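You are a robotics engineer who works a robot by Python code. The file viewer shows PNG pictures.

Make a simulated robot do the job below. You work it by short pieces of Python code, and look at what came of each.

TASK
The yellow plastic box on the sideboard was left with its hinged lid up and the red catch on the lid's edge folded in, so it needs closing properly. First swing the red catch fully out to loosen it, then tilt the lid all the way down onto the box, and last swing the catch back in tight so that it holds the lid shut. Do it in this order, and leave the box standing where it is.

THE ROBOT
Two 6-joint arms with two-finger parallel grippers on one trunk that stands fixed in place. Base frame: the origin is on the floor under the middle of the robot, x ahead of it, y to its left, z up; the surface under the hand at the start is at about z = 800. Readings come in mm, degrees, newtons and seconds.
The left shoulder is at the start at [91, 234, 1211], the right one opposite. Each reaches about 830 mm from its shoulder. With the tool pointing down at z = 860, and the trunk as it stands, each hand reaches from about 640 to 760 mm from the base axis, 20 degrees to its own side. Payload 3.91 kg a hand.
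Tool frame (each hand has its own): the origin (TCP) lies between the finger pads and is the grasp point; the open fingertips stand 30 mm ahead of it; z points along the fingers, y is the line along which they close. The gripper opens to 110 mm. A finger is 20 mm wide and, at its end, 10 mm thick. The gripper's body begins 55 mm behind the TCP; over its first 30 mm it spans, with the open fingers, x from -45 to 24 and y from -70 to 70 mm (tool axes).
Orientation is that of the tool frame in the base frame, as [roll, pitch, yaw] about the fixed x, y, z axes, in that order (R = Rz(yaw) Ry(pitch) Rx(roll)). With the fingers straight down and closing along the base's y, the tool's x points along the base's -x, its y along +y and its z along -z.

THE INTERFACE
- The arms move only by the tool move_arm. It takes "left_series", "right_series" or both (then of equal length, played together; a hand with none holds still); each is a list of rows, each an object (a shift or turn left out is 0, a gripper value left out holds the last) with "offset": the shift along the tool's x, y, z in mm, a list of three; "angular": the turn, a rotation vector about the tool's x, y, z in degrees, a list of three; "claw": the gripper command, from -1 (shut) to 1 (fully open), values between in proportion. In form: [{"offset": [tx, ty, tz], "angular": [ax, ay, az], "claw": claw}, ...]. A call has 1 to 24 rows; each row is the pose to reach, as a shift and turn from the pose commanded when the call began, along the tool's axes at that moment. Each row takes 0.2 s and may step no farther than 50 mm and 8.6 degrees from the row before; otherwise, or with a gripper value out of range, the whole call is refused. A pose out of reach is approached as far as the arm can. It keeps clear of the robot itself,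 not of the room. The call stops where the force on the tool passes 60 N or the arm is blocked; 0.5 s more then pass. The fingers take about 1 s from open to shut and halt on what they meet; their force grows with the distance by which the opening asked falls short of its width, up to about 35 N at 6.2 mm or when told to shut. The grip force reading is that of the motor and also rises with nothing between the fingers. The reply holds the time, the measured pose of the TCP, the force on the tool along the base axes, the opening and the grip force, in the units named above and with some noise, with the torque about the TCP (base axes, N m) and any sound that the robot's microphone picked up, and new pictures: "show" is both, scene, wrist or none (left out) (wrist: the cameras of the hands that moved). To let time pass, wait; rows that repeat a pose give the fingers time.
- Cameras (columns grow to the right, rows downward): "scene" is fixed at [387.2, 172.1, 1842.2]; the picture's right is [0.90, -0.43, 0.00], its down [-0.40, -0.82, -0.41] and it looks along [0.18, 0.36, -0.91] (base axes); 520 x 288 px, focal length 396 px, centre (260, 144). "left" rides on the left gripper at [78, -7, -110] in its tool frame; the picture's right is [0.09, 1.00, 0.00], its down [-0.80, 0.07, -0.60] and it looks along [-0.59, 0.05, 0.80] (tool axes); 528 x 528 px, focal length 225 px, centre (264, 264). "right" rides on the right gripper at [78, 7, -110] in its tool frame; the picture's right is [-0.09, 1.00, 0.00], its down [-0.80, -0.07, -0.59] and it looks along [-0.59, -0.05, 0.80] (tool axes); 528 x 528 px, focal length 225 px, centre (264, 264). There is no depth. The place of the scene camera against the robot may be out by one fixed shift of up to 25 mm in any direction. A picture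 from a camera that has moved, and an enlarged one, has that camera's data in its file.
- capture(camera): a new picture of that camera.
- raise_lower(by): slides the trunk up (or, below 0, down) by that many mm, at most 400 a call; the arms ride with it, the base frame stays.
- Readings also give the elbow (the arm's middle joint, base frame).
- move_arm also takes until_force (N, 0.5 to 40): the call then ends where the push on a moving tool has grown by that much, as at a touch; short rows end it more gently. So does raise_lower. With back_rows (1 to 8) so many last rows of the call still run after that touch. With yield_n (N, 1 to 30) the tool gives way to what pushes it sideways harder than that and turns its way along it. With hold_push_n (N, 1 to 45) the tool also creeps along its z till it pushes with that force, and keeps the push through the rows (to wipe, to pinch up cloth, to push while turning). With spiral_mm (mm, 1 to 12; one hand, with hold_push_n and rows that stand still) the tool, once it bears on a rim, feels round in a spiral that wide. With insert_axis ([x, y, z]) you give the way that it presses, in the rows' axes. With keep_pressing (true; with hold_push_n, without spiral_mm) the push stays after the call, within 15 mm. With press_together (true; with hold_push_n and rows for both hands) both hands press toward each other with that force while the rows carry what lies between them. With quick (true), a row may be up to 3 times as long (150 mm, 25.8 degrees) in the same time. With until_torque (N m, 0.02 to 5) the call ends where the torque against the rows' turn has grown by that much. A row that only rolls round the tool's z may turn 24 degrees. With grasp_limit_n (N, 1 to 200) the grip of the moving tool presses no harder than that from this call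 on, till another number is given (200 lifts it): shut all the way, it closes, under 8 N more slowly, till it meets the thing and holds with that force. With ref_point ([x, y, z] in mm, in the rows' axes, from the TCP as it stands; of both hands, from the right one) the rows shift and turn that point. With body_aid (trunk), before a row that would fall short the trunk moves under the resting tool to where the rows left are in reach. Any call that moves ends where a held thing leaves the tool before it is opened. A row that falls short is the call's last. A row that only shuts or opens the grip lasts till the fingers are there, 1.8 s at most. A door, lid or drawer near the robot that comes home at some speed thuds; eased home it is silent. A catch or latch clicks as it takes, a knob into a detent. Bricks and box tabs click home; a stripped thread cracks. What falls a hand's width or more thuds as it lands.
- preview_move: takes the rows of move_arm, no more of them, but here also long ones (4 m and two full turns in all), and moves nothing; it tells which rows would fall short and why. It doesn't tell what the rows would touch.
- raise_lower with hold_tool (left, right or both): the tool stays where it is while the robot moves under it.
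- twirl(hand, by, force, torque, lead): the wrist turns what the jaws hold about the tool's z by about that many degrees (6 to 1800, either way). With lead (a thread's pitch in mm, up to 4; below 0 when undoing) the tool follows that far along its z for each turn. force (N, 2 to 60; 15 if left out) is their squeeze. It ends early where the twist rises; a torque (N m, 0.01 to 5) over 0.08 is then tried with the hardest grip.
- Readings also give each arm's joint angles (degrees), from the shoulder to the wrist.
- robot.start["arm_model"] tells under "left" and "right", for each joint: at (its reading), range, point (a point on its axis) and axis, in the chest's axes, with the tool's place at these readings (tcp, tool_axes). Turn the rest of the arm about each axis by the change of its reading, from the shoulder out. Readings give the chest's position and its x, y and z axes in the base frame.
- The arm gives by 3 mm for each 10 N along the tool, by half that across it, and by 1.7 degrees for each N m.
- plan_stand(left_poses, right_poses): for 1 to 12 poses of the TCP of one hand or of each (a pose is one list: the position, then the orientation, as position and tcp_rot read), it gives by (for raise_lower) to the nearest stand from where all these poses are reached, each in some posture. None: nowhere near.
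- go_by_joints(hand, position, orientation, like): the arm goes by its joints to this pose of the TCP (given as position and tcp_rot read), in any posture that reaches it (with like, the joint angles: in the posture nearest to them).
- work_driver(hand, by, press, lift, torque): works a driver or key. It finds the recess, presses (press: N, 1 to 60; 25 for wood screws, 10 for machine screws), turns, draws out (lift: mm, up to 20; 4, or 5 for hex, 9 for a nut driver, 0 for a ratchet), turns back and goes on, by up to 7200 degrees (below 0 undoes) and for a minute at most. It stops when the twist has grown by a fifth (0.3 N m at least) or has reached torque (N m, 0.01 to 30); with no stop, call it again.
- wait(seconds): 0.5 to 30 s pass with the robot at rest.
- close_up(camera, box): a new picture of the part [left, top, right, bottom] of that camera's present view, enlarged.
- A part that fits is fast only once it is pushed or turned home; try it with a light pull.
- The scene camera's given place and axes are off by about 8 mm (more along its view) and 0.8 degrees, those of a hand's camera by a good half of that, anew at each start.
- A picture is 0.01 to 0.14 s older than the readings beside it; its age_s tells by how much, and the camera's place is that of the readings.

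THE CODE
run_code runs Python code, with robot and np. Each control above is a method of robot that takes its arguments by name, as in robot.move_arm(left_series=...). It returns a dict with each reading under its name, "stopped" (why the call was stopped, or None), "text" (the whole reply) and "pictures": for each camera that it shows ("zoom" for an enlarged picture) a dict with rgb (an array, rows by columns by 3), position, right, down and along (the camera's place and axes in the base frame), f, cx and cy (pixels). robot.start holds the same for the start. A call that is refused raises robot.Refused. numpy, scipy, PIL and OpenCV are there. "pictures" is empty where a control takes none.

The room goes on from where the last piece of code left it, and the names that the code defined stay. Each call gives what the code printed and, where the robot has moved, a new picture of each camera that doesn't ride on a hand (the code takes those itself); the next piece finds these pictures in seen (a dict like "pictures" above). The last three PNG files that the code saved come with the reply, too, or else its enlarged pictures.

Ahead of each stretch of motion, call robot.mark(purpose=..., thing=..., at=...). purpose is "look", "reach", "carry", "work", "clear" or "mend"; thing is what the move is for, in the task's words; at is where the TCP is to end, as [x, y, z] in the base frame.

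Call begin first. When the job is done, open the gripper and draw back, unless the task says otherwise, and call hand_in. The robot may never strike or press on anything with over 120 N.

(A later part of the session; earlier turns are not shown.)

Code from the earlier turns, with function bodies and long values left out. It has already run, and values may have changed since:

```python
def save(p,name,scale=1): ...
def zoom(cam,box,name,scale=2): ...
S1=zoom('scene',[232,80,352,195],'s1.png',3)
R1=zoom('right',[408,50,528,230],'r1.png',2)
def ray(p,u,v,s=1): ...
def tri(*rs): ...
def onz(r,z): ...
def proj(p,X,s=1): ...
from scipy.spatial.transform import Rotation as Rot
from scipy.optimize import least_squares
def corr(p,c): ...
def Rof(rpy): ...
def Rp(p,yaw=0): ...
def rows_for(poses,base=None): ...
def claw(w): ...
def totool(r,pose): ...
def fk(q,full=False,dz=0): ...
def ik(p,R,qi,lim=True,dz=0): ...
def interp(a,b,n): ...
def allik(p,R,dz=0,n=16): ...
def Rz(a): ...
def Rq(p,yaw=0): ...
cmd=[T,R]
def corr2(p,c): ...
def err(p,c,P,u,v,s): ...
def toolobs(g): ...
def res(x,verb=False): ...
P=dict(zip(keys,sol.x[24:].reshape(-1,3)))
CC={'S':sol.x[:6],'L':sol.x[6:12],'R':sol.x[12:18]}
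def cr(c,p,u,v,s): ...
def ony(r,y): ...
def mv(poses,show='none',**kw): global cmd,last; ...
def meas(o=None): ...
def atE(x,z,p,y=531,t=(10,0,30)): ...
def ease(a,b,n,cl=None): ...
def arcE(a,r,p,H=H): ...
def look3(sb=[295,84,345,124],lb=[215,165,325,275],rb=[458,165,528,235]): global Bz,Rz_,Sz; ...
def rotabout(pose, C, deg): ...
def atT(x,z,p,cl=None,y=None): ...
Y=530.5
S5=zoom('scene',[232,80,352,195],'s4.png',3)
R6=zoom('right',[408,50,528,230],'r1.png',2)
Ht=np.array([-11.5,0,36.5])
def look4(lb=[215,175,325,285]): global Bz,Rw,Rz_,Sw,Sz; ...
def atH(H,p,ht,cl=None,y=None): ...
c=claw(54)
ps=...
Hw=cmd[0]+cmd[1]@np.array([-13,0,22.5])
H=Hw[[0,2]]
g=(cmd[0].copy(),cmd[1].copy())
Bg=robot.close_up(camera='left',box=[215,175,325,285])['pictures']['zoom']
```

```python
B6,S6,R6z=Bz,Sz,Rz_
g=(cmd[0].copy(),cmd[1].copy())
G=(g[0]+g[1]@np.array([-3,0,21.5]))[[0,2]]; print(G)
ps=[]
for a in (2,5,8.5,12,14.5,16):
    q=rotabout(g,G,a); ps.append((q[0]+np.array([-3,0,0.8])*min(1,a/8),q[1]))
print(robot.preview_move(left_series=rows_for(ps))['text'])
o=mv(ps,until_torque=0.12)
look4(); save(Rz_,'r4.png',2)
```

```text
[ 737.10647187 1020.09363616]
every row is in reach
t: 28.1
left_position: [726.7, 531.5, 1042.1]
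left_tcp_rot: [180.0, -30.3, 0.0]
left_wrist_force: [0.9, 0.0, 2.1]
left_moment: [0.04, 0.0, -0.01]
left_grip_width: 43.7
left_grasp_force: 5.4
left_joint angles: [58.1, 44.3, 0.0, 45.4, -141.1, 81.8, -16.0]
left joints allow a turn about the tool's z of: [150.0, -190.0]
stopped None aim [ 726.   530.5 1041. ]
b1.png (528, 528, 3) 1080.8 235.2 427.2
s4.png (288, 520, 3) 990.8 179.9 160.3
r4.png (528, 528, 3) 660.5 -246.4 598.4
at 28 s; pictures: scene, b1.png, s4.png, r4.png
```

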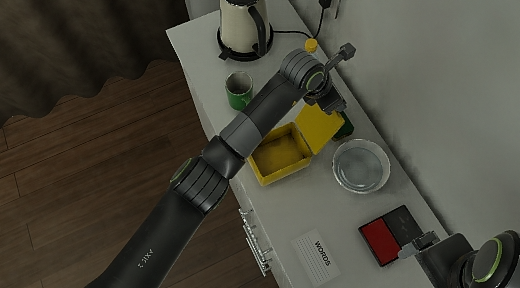

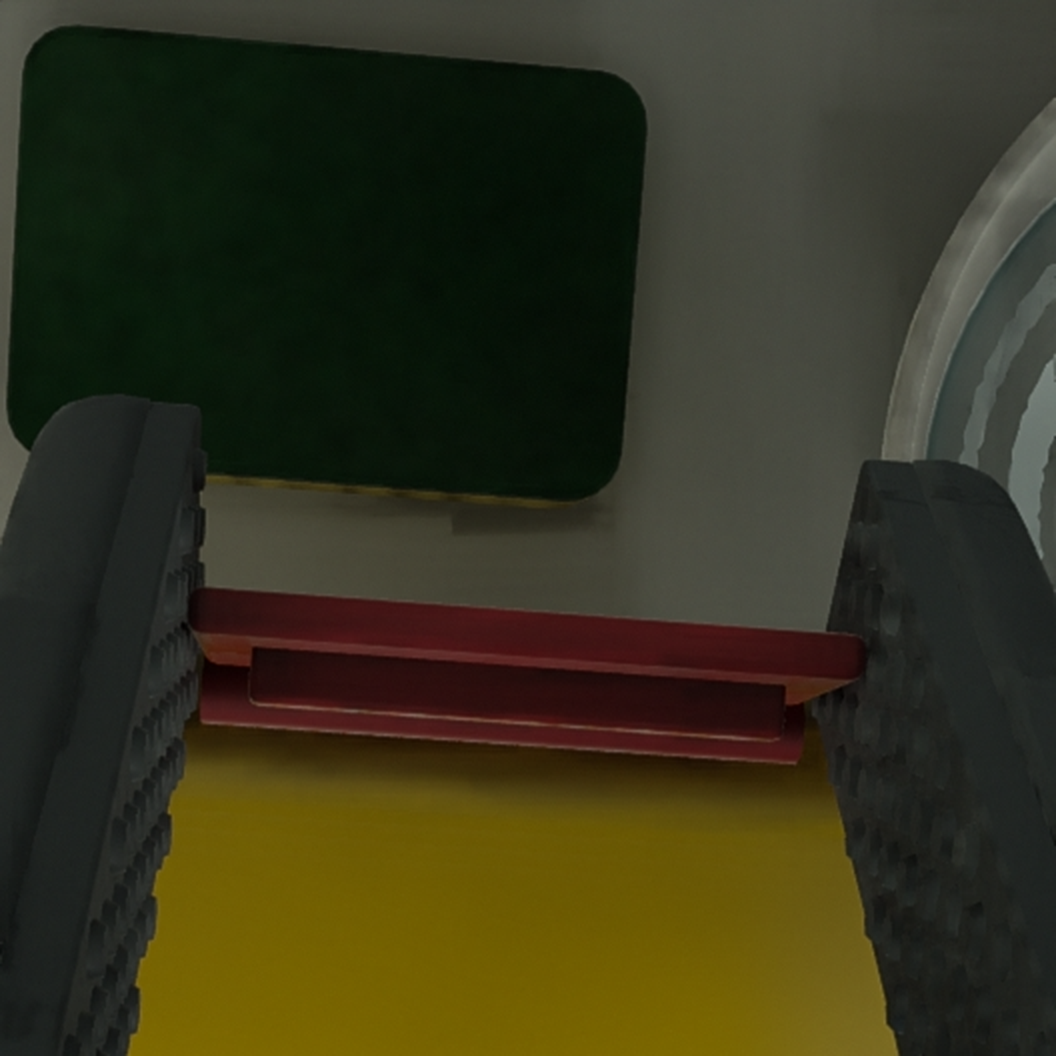

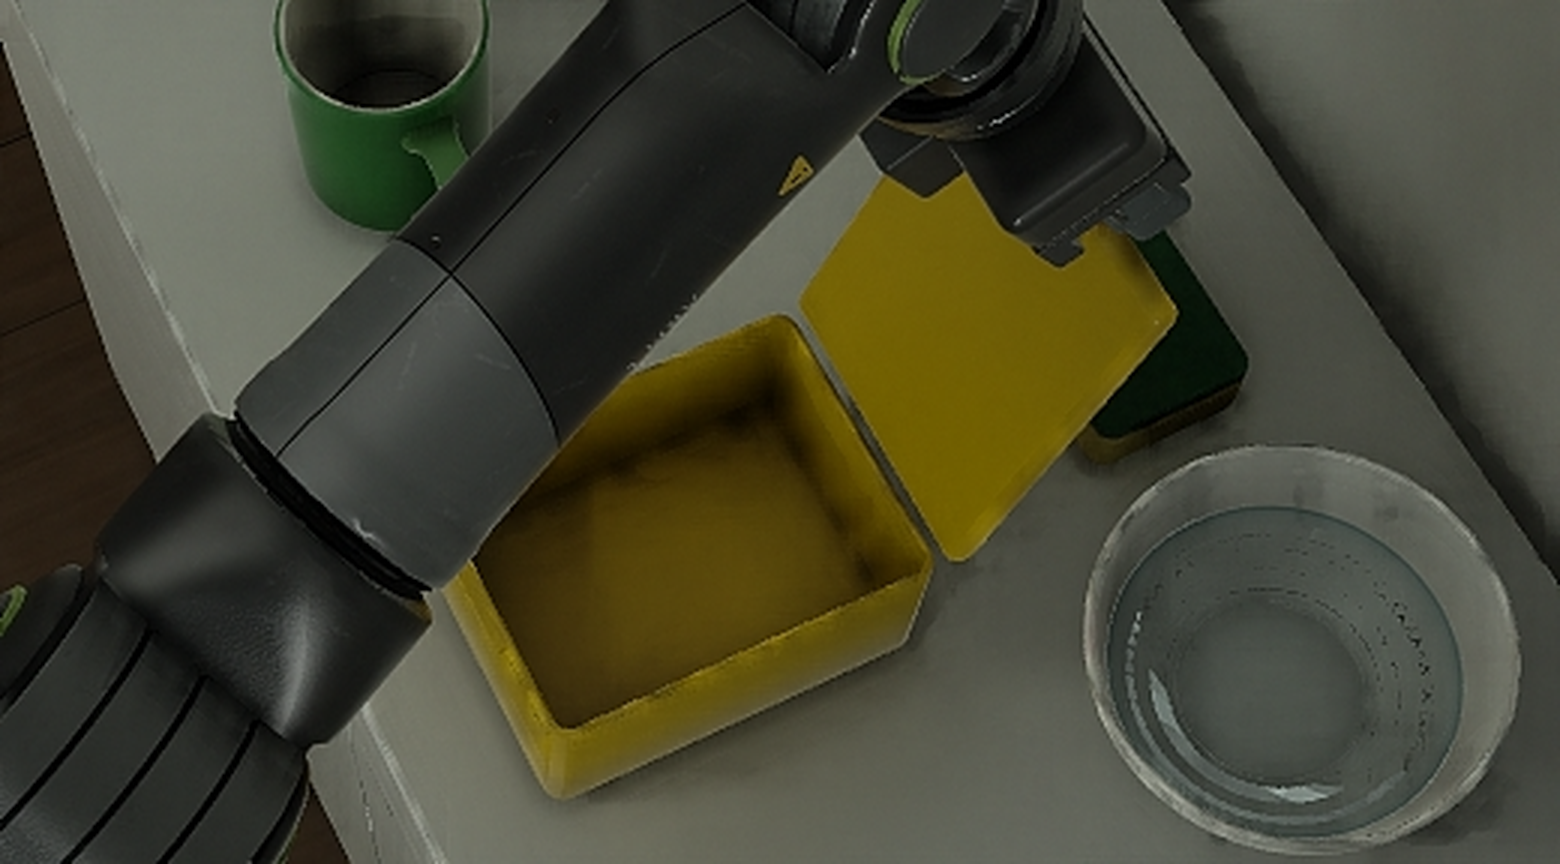

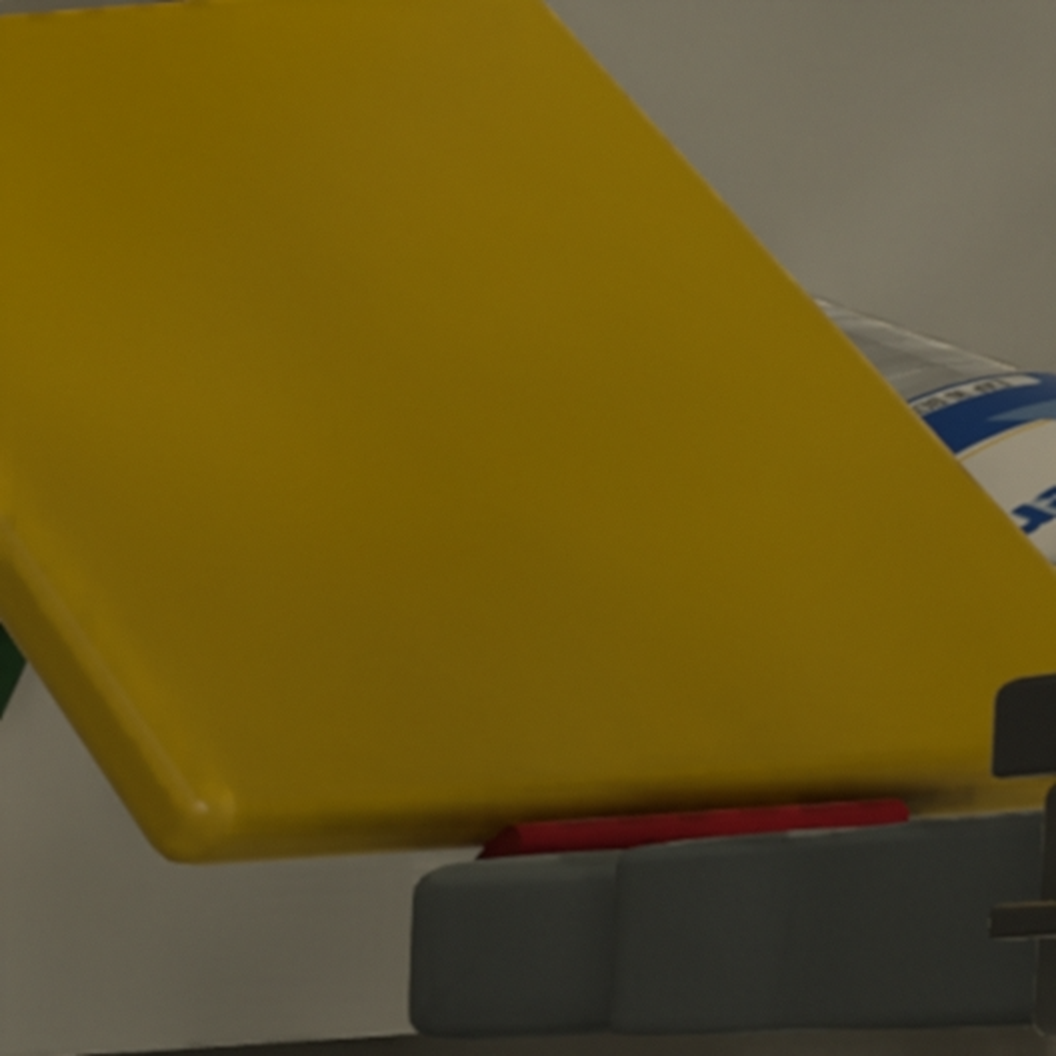

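```python
B7,Sw7,Rw7=Bz,Sw,Rw
g=(cmd[0].copy(),cmd[1].copy())
o=mv([(g[0],g[1],-1),(g[0]+[0,0,1.5],g[1]),(g[0]+[0,0,3],g[1]),(g[0]+[0,0,3],g[1]),(g[0]+[0,0,3],g[1])],grasp_limit_n=20)
look4(); save(Rw7,'b0.png',2)
```

```text
t: 29.2
left_position: [726.8, 531.7, 1043.1]
left_tcp_rot: [179.9, -30.0, -0.1]
left_wrist_force: [0.7, 0.3, -1.7]
left_mean force: [0.08, 0.07, -1.69]
left_moment: [0.03, -0.18, 0.0]
left_grip_width: 43.4
left_grasp_force: 19.8
left_joint angles: [58.5, 44.4, 0.0, 45.1, -141.3, 82.2, -16.0]
left joints allow a turn about the tool's z of: [150.0, -190.0]
stopped None aim [ 726.   530.5 1044. ]
b1.png (528, 528, 3) 1080.8 235.2 427.2
s4.png (288, 520, 3) 990.8 179.9 160.3
r4.png (528, 528, 3) 660.5 -246.4 598.4
at 29 s; pictures: scene, s4.png, r4.png, b0.png
```

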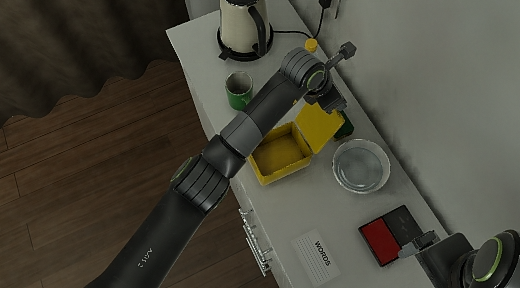

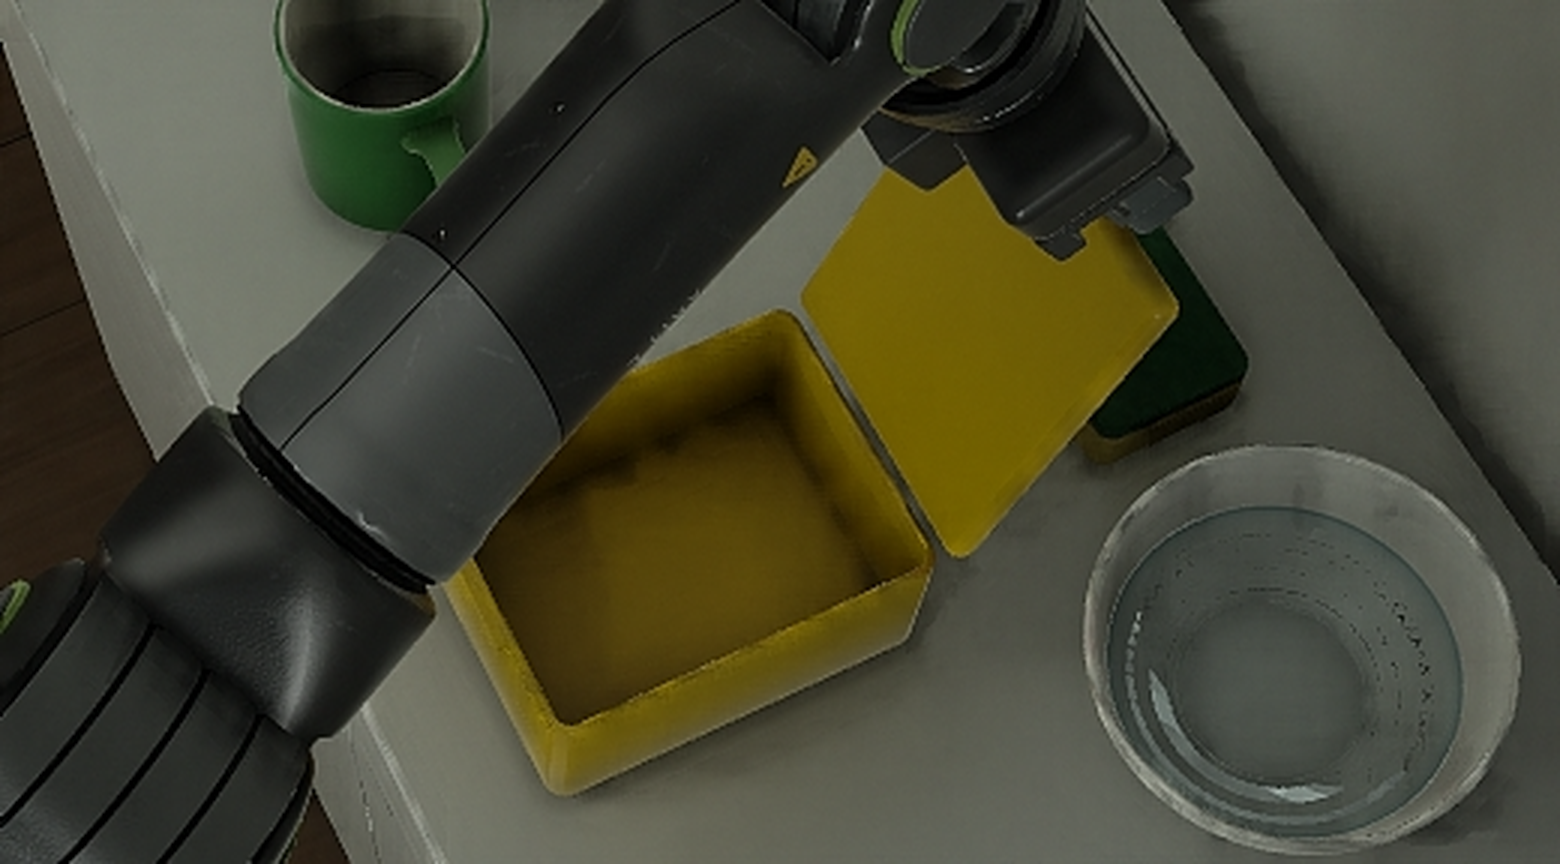

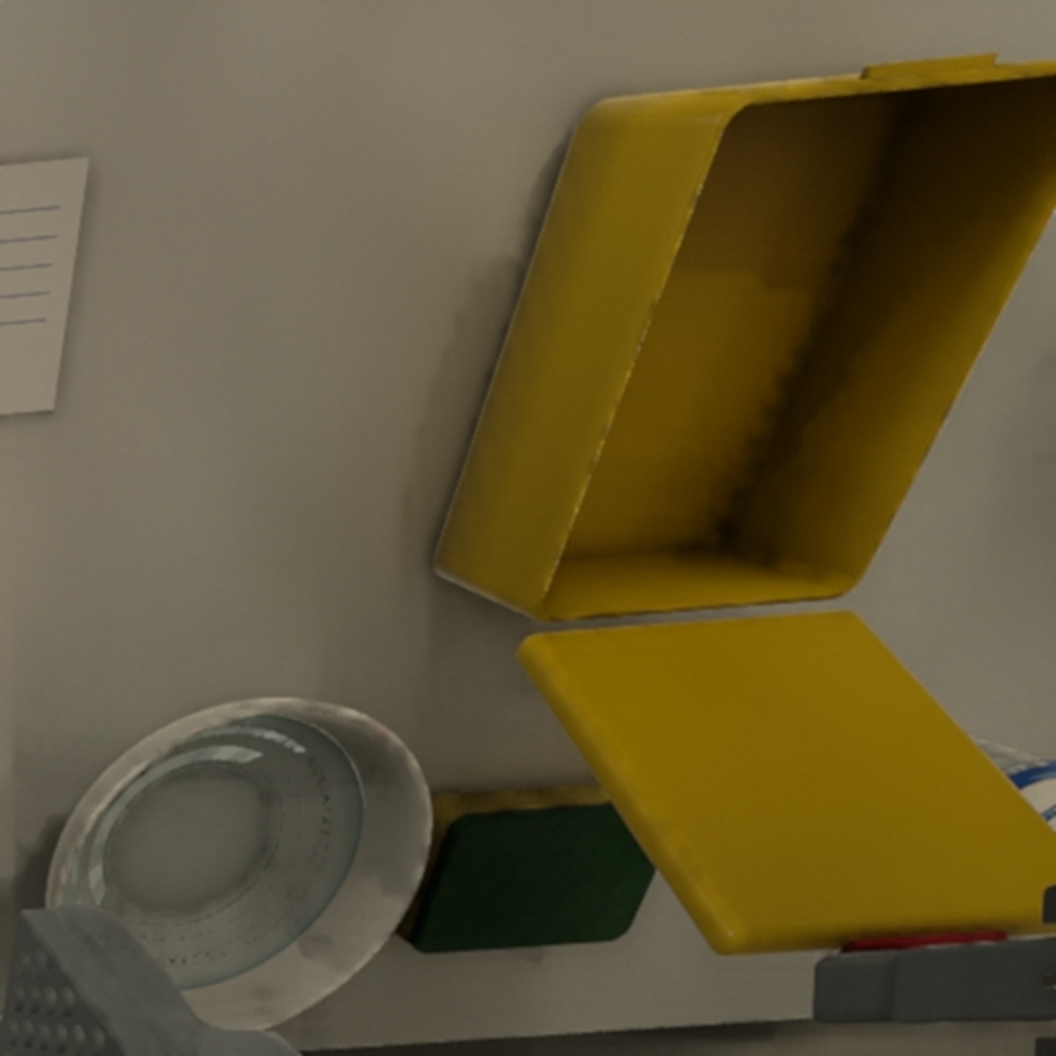

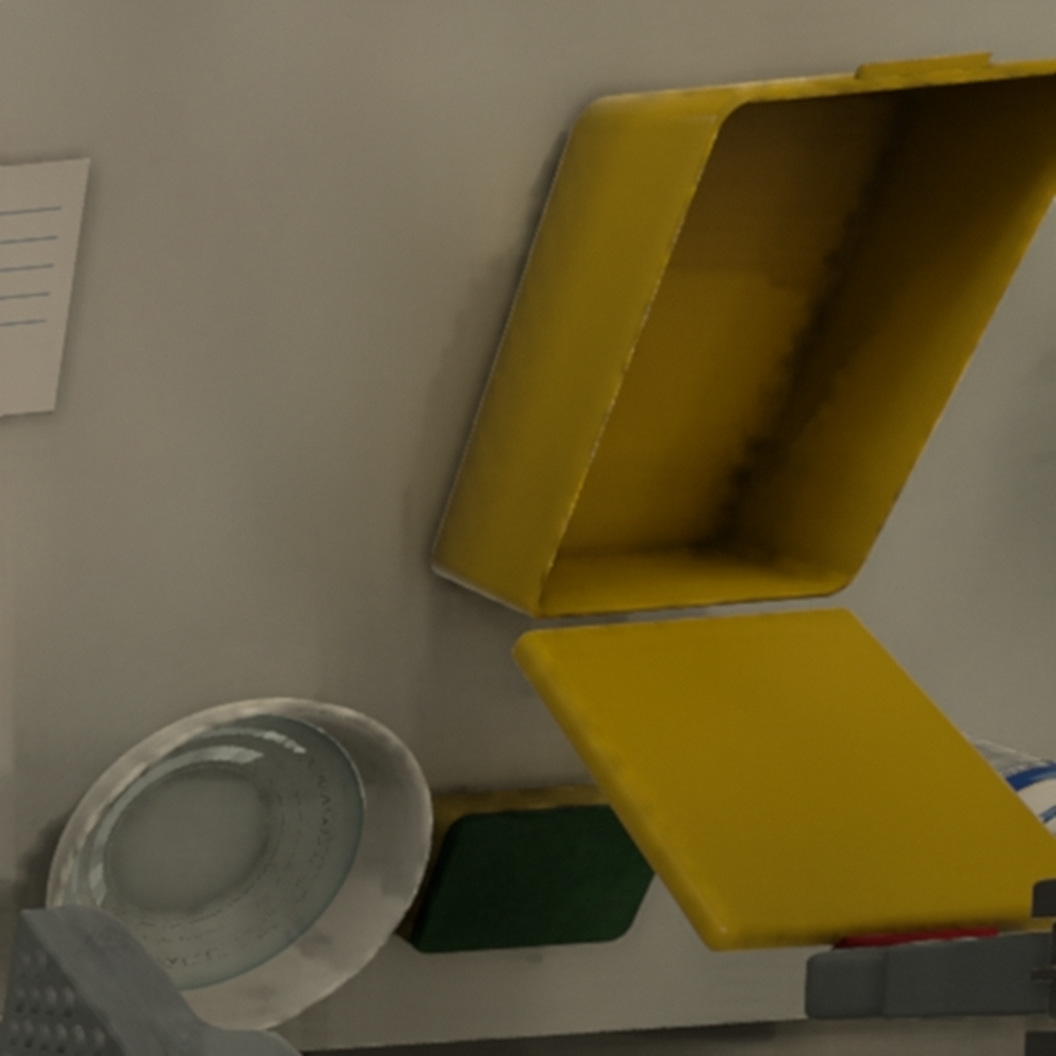

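```python
import cv2
def match(pa,pb,Xa,ca,guess=None,w=12,s=30):
    qa=corr2(pa,CC[ca]); qb=corr2(pb,CC[ca])
    ua=proj(qa,Xa); ub=proj(qb,Xa if guess is None else guess)
    A=cv2.getRectSubPix(pa['rgb'],(2*w+1,2*w+1),(float(ua[0]-.5),float(ua[1]-.5)))
    B=cv2.getRectSubPix(pb['rgb'],(2*(w+s)+1,2*(w+s)+1),(float(ub[0]-.5),float(ub[1]-.5)))
    A=cv2.resize(A,None,fx=4,fy=4,interpolation=cv2.INTER_CUBIC);B=cv2.resize(B,None,fx=4,fy=4,interpolation=cv2.INTER_CUBIC)
    m=cv2.matchTemplate(B,A,cv2.TM_CCOEFF_NORMED); _,mx,_,loc=cv2.minMaxLoc(m)
    return ub+np.array(loc)/4-s,mx
def boxfit(Sw,Rw,names,d0=(12,0,0),verb=True):
    M=[]
    for k in names:
        for c,pa,pb in (('S',S1,Sw),('R',R1,Rw)):
            if c=='R' and k=='rfl' or c=='S' and k in('kr','kl'): continue
            u,q=match(pa,pb,P[k],c,P[k]+d0,w=8 if c=='S' else 12,s=14 if c=='S' else 25)
            if q>0.85: M.append((k,c,pb,u,q))
    c0=np.array([656,531,798.])
    def tf(x,X): return c0+x[:3]+Rot.from_rotvec(np.radians(x[3:])).apply(X-c0)
    f=lambda x: np.concatenate([proj(corr2(pb,CC[c]),tf(x,P[k]))-u for k,c,pb,u,q in M])
    s=least_squares(f,np.r_[d0,0,0,0.],loss='soft_l1',f_scale=0.5)
    if verb: print([(k,c,round(q,2)) for k,c,_,_,q in M]); print('shift of rear bottom edge, turn',s.x.round(2),'rms',np.sqrt(np.mean(s.fun**2)).round(2))
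    return s.x,lambda X: tf(s.x,X)
names=['rfr','rbr','rbl','bfr','bbr','llr','lll','ltr','kr','kl']
for a,b in ((S5,R6),(Sw7,Rw7),(Sw,Rw)):
    x,tf=boxfit(a,b,names); print('H',tf(np.array([716,531,1011.8])).round(1))
```

```text
[('rfr', 'S', 0.93), ('rfr', 'R', 0.98), ('rbr', 'R', 0.94), ('rbl', 'R', 0.98), ('bfr', 'S', 0.96), ('bfr', 'R', 0.99), ('bbr', 'S', 0.92), ('bbr', 'R', 0.95), ('llr', 'S', 0.93), ('llr', 'R', 0.97), ('lll', 'R', 0.97), ('ltr', 'S', 0.98), ('ltr', 'R', 0.89), ('kr', 'R', 0.97), ('kl', 'R', 0.97)]
shift of rear bottom edge, turn [15.57  0.41  1.14  0.08 -0.12  0.06] rms 0.82
H [ 731.1  531.2 1013.1]
[('rfr', 'S', 0.92), ('rfr', 'R', 0.94), ('rbr', 'S', 0.9), ('rbr', 'R', 0.97), ('rbl', 'S', 0.98), ('rbl', 'R', 0.99), ('bfr', 'S', 0.97), ('bfr', 'R', 0.99), ('bbr', 'S', 0.9), ('bbr', 'R', 0.97), ('llr', 'S', 0.93), ('llr', 'R', 0.98), ('lll', 'S', 0.99), ('lll', 'R', 0.99), ('ltr', 'S', 0.98), ('ltr', 'R', 0.87), ('kr', 'R', 0.95), ('kl', 'R', 0.96)]
shift of rear bottom edge, turn [ 8.75  0.58 -2.09  0.05  2.14 -0.47] rms 0.67
H [ 732.7  530.9 1007.3]
[('rfr', 'S', 0.92), ('rfr', 'R', 0.96), ('rbr', 'S', 0.93), ('rbr', 'R', 0.94), ('rbl', 'S', 0.97), ('rbl', 'R', 0.99), ('bfr', 'S', 0.97), ('bfr', 'R', 0.99), ('bbr', 'S', 0.89), ('bbr', 'R', 0.98), ('llr', 'S', 0.95), ('llr', 'R', 0.96), ('lll', 'S', 0.98), ('lll', 'R', 0.99), ('ltr', 'S', 0.98), ('ltr', 'R', 0.88), ('kr', 'R', 0.95), ('kl', 'R', 0.96)]
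shift of rear bottom edge, turn [ 7.64  0.41  2.06  0.03  2.13 -0.29] rms 0.72
H [ 731.5  531.  1011.5]
at 29 s; pictures: none, as the robot has not moved
```

```python
g=(cmd[0].copy(),cmd[1].copy()); Hc=np.array([730.5,1011.8])
Ht=g[1].T@(np.array([Hc[0],g[0][1],Hc[1]])-g[0]); print(Ht)
ps=[]
for s,a,dz in ((0.15,0,0),(0.45,0.3,0),(0.78,0.9,0),(0.96,1.6,-0.1),(1,2.1,-0.5)):
    q=rotabout(g,Hc,-a); ps.append((q[0]+np.array([-14.5*s,0,dz]),q[1]))
gflat=ps[-1]; A=np.array([658.5,866.2])
robot.mark(purpose='mend',thing='yellow plastic box',at=[float(v) for v in gflat[0]])
o=mv(ps)
robot.mark(purpose='work',thing='lid',at=[470,530.5,880])
o=mv([rotabout(gflat,A,-a) for a in (1,3,6,9.5,13,16,18.5,20)])
look4()
x,tf=boxfit(Sw,Rw,['rfr','rbr','rbl','bfr','bbr','kr','kl'],d0=(0,0,0))
```

```text
[-12.17011434  -0.          30.17016021]
t: 30.5
left_position: [710.6, 531.3, 1043.1]
left_tcp_rot: [179.8, -32.0, 0.1]
left_wrist_force: [0.5, 0.2, -0.6]
left_moment: [0.03, -0.17, -0.01]
left_grip_width: 42.8
left_grasp_force: 20.1
left_joint angles: [53.1, 46.3, 0.0, 54.1, -137.9, 83.1, -12.5]
left joints allow a turn about the tool's z of: [150.0, -180.0]
stopped None aim [ 710.3  530.5 1043.3]
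t: 32.5
left_position: [645.6, 530.5, 1052.0]
left_tcp_rot: [179.9, -51.8, -0.2]
left_wrist_force: [0.2, 1.3, 2.7]
left_moment: [0.05, -0.05, -0.02]
left_grip_width: 43.0
left_grasp_force: 20.1
left_joint angles: [27.6, 58.3, 0.0, 85.1, -124.3, 62.1, 2.5]
left joints allow a turn about the tool's z of: [170.0, -170.0]
stopped None aim [ 646.6  530.5 1050.4]
b1.png (528, 528, 3) 1080.8 235.2 427.2
s4.png (288, 520, 3) 990.8 179.9 160.3
r4.png (528, 528, 3) 660.5 -246.4 598.4
[('rfr', 'S', 0.97), ('rfr', 'R', 0.99), ('rbr', 'R', 0.86), ('rbl', 'R', 0.93), ('bfr', 'S', 0.97), ('bfr', 'R', 0.99), ('bbr', 'S', 0.93), ('bbr', 'R', 0.98), ('kr', 'R', 0.95), ('kl', 'R', 0.95)]
shift of rear bottom edge, turn [-2.5   1.13 -0.76  0.11  0.07  0.21] rms 0.56
at 33 s; pictures: scene, b1.png, s4.png, r4.png
```

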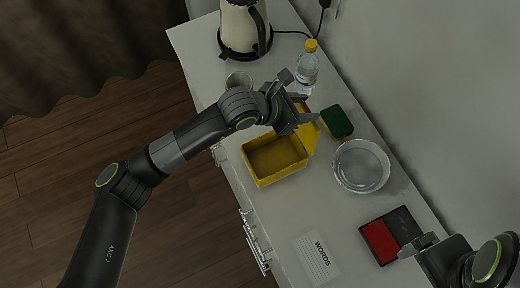

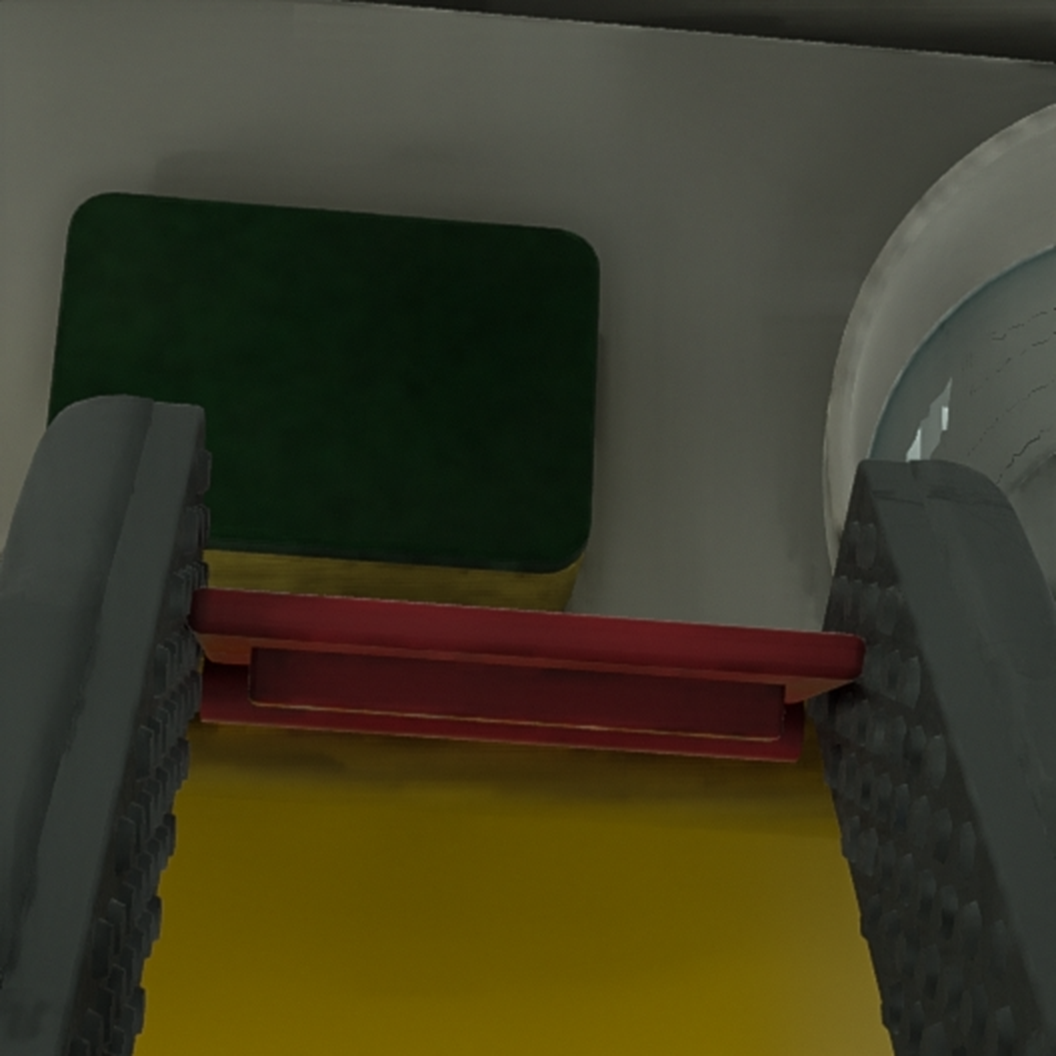

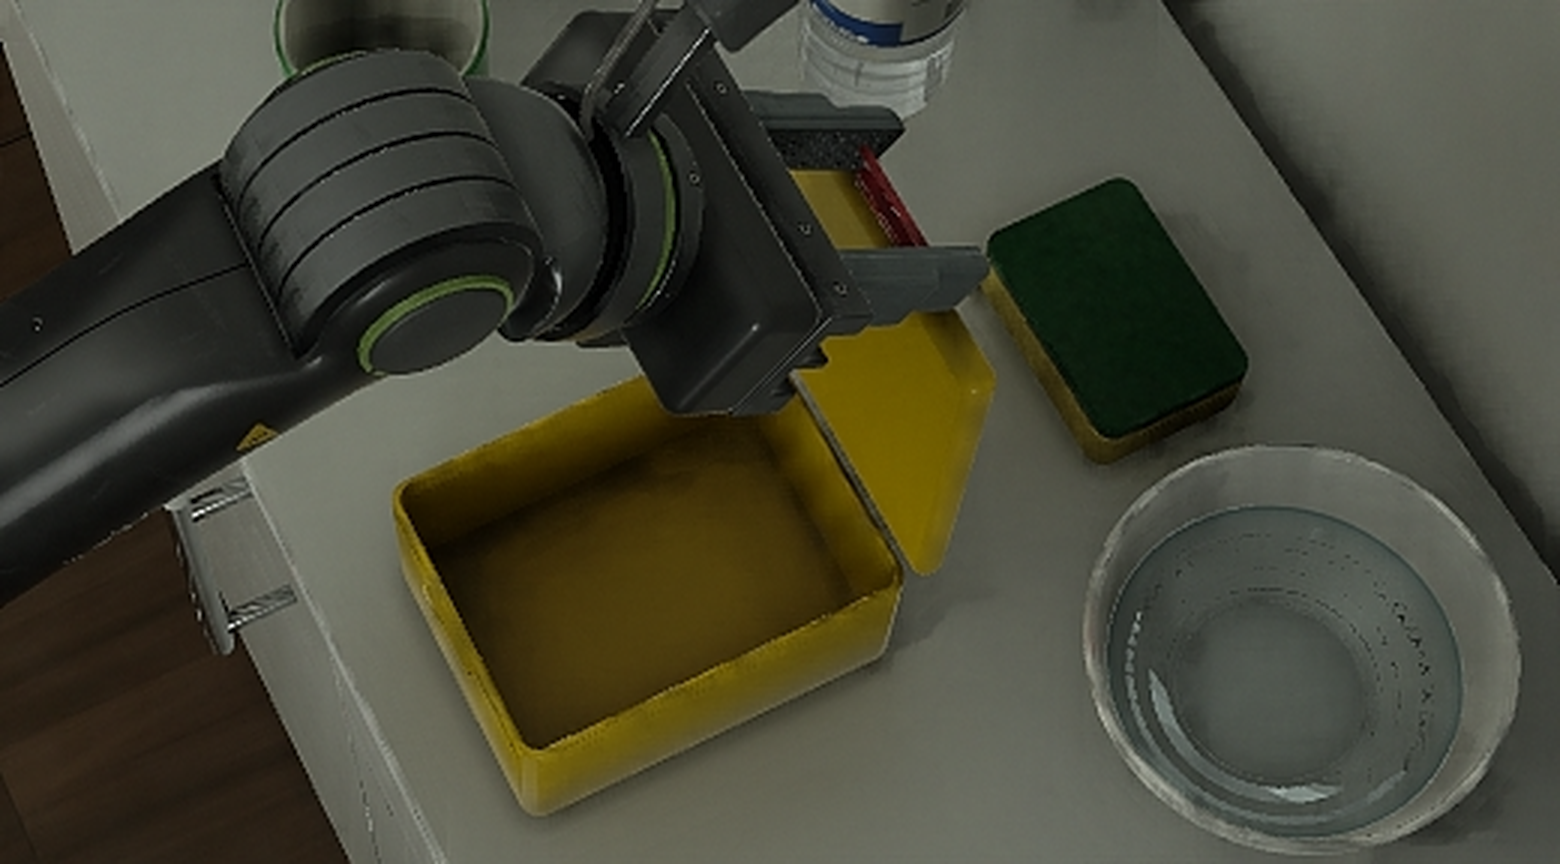

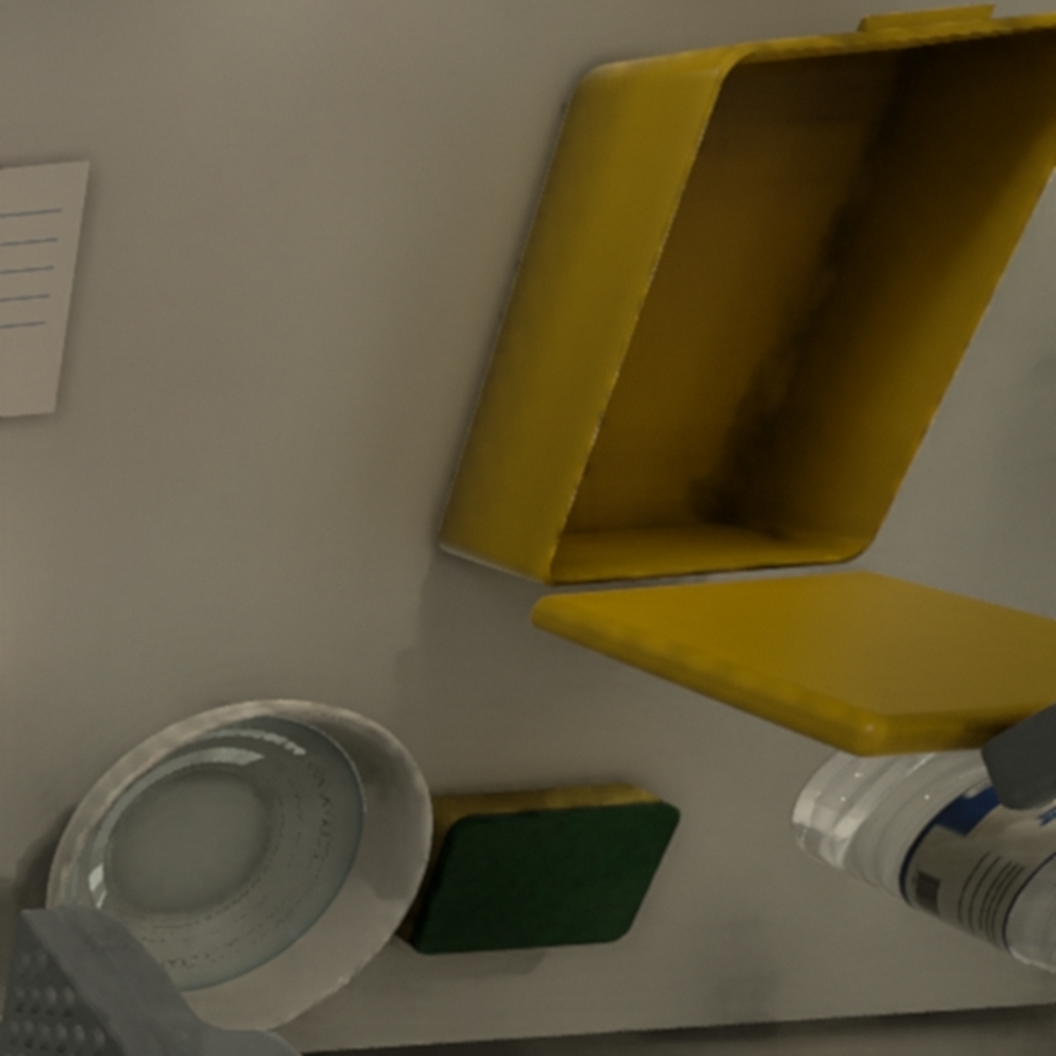

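```python
A=np.array([657.0,866.5])
g=(cmd[0]+np.array([0,0,0.5]),cmd[1].copy()); p_now=37.9
Gt=np.array([-3,0,21.5]); Gw=(g[0]+g[1]@Gt)[[0,2]]; rG=np.linalg.norm(Gw-A); aG=np.degrees(np.arctan2(*(Gw-A)[::-1])); print(Gw,rG,aG)
def lidpose(a,p,dr=0,Gt=Gt):
    t=np.radians(aG+a); return atH(A+(rG+dr)*np.array([np.cos(t),np.sin(t)]),p,(Gt[0],Gt[2]))
for name,pf in (('a',lambda a:max(p_now-a,20)),('b',lambda a:p_now-a if a<15 else 22.9+(a-15)*0.2)):
    q=np.array(last['left_joint angles'])
    for a in range(0,91,10):
        ps_=lidpose(a,pf(a)); q,e=ik(ps_[0],ps_[1],q); print(name,a,round(pf(a)),ps_[0].round(),q.round(),round(e,1))
for p in (50,70,85,95,105,70,40,30,25,20,15,10,5):
    ps_=atH(np.array([501,870.5]),p,(13.5,28)); q,e=ik(ps_[0],ps_[1],q); print(p,ps_[0].round(),q.round(),round(e,1))
```

```text
[ 661.69678299 1035.27749989] 168.84283887949354 88.40596993832204
a 0 38 [ 647.  530. 1051.] [  28.   58.    0.   83. -124.   62.    1.] 0.0
a 10 28 [ 615.  530. 1046.] [  16.   63.    0.   93. -124.   45.    9.] 0.0
a 20 20 [ 585.  530. 1037.] [   5.   67.    0.   98. -130.   29.   18.] 0.0
a 30 20 [ 558.  530. 1025.] [  -3.   71.    0.  102. -135.   24.   27.] 0.0
a 40 20 [ 533.  530. 1009.] [  -9.   73.    0.  104. -143.   19.   37.] 0.0
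a 50 20 [512. 530. 989.] [ -14.   73.    0.  106. -154.   16.   47.] 0.0
a 60 20 [494. 530. 965.] [ -18.   71.    0.  106. -162.   13.   53.] 0.0
a 70 20 [481. 530. 939.] [ -19.   67.    0.  105. -164.   11.   51.] 0.7
a 80 20 [472. 530. 911.] [ -20.   62.    0.  102. -160.    9.   42.] 0.0
a 90 20 [469. 530. 881.] [ -19.   57.    0.   99. -145.    7.   22.] 0.0
b 0 38 [ 647.  530. 1051.] [  28.   58.    0.   83. -124.   62.    1.] 0.0
b 10 28 [ 615.  530. 1046.] [  16.   63.    0.   93. -124.   45.    9.] 0.0
b 20 24 [ 585.  530. 1038.] [   6.   68.    0.   98. -126.   34.   16.] 0.0
b 30 26 [ 559.  530. 1027.] [  -0.   72.    0.  102. -127.   31.   22.] 0.0
b 40 28 [ 535.  530. 1012.] [  -6.   75.    0.  104. -129.   28.   27.] 0.0
b 50 30 [514. 530. 992.] [ -11.   77.    0.  106. -132.   26.   31.] 0.0
b 60 32 [497. 530. 969.] [ -15.   76.    0.  107. -133.   25.   31.] 0.0
b 70 34 [484. 530. 943.] [ -16.   73.    0.  106. -133.   26.   28.] 0.0
b 80 36 [476. 530. 915.] [ -16.   69.    0.  105. -131.   27.   22.] 0.0
b 90 38 [473. 530. 887.] [ -15.   64.    0.  102. -129.   30.   15.] 0.0
50 [473. 530. 883.] [  -9.   65.    0.  101. -123.   47.   11.] 0.0
70 [479. 530. 892.] [   6.   61.    0.   95. -120.   78.    6.] 0.0
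85 [485. 530. 897.] [  18.   55.    0.   85. -125.  100.    1.] 0.0
95 [490. 530. 900.] [  25.   51.    0.   77. -132.  111.   -4.] 0.0
105 [495. 530. 901.] [  32.   47.    0.   65. -140.  115.  -11.] 22.8
70 [479. 530. 892.] [   6.   61.    0.   95. -120.   78.    6.] 0.0
40 [471. 530. 878.] [ -14.   63.    0.  101. -128.   32.   13.] 0.0
30 [470. 530. 873.] [ -17.   60.    0.  100. -134.   19.   13.] 0.0
25 [470. 530. 870.] [ -18.   57.    0.   98. -135.   13.   12.] 0.0
20 [470. 530. 867.] [ -18.   55.    0.   96. -134.    7.    8.] 0.0
15 [470. 530. 865.] [-18.  52.   0.  94. -58.   1. -70.] 0.0
10 [471. 530. 862.] [ -17.   49.    0.   91.   19.    7. -150.] 0.0
5 [472. 530. 859.] [ -16.   47.    0.   88.   22.   13. -156.] 0.0
at 33 s; pictures: none, as the robot has not moved
```

```python
o=mv([lidpose(a,p_now-a) for a in (1,3.5,7,10.5,13.5,16)])
pf=lambda a:21.9+(a-16)*0.07
o=mv([lidpose(a,pf(a)) for a in (16.5,18.5,22,26.5,31,35.5,40,44.5,48.5,51.5,53)],grasp_limit_n=2.5)
look4()
x,tf=boxfit(Sw,Rw,['rfr','rbr','bfr','bbr','kr','kl'],d0=(-2,0,0))
```

```text
t: 34.1
left_position: [595.1, 529.9, 1042.4]
left_tcp_rot: [-179.9, -68.2, -0.1]
left_wrist_force: [-0.9, 0.5, 3.0]
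left_moment: [0.13, -0.06, 0.02]
left_grip_width: 43.0
left_grasp_force: 19.4
left_joint angles: [7.1, 66.3, 0.0, 97.9, -128.2, 32.8, 16.5]
left joints allow a turn about the tool's z of: [180.0, -150.0]
stopped None aim [ 596.2  530.5 1040.8]
t: 36.7
left_position: [507.4, 530.4, 983.7]
left_tcp_rot: [179.6, -65.4, 0.4]
left_wrist_force: [0.0, 0.9, 0.0]
left_moment: [0.0, -0.03, -0.02]
left_grip_width: 44.0
left_grasp_force: 3.8
left_joint angles: [-15.4, 75.4, 0.0, 107.2, -147.1, 18.9, 43.3]
left joints allow a turn about the tool's z of: [210.0, -130.0]
stopped None aim [506.7 530.5 983.5]
b1.png (528, 528, 3) 1080.8 235.2 427.2
s4.png (288, 520, 3) 990.8 179.9 160.3
r4.png (528, 528, 3) 660.5 -246.4 598.4
[('rfr', 'S', 0.96), ('rfr', 'R', 0.97), ('bfr', 'S', 0.97), ('bfr', 'R', 0.99), ('bbr', 'S', 0.87), ('bbr', 'R', 0.97), ('kr', 'R', 0.96), ('kl', 'R', 0.96)]
shift of rear bottom edge, turn [-0.36  0.52  0.08 -0.09 -0.1   0.07] rms 0.23
at 37 s; pictures: scene, b1.png, s4.png, r4.png
```

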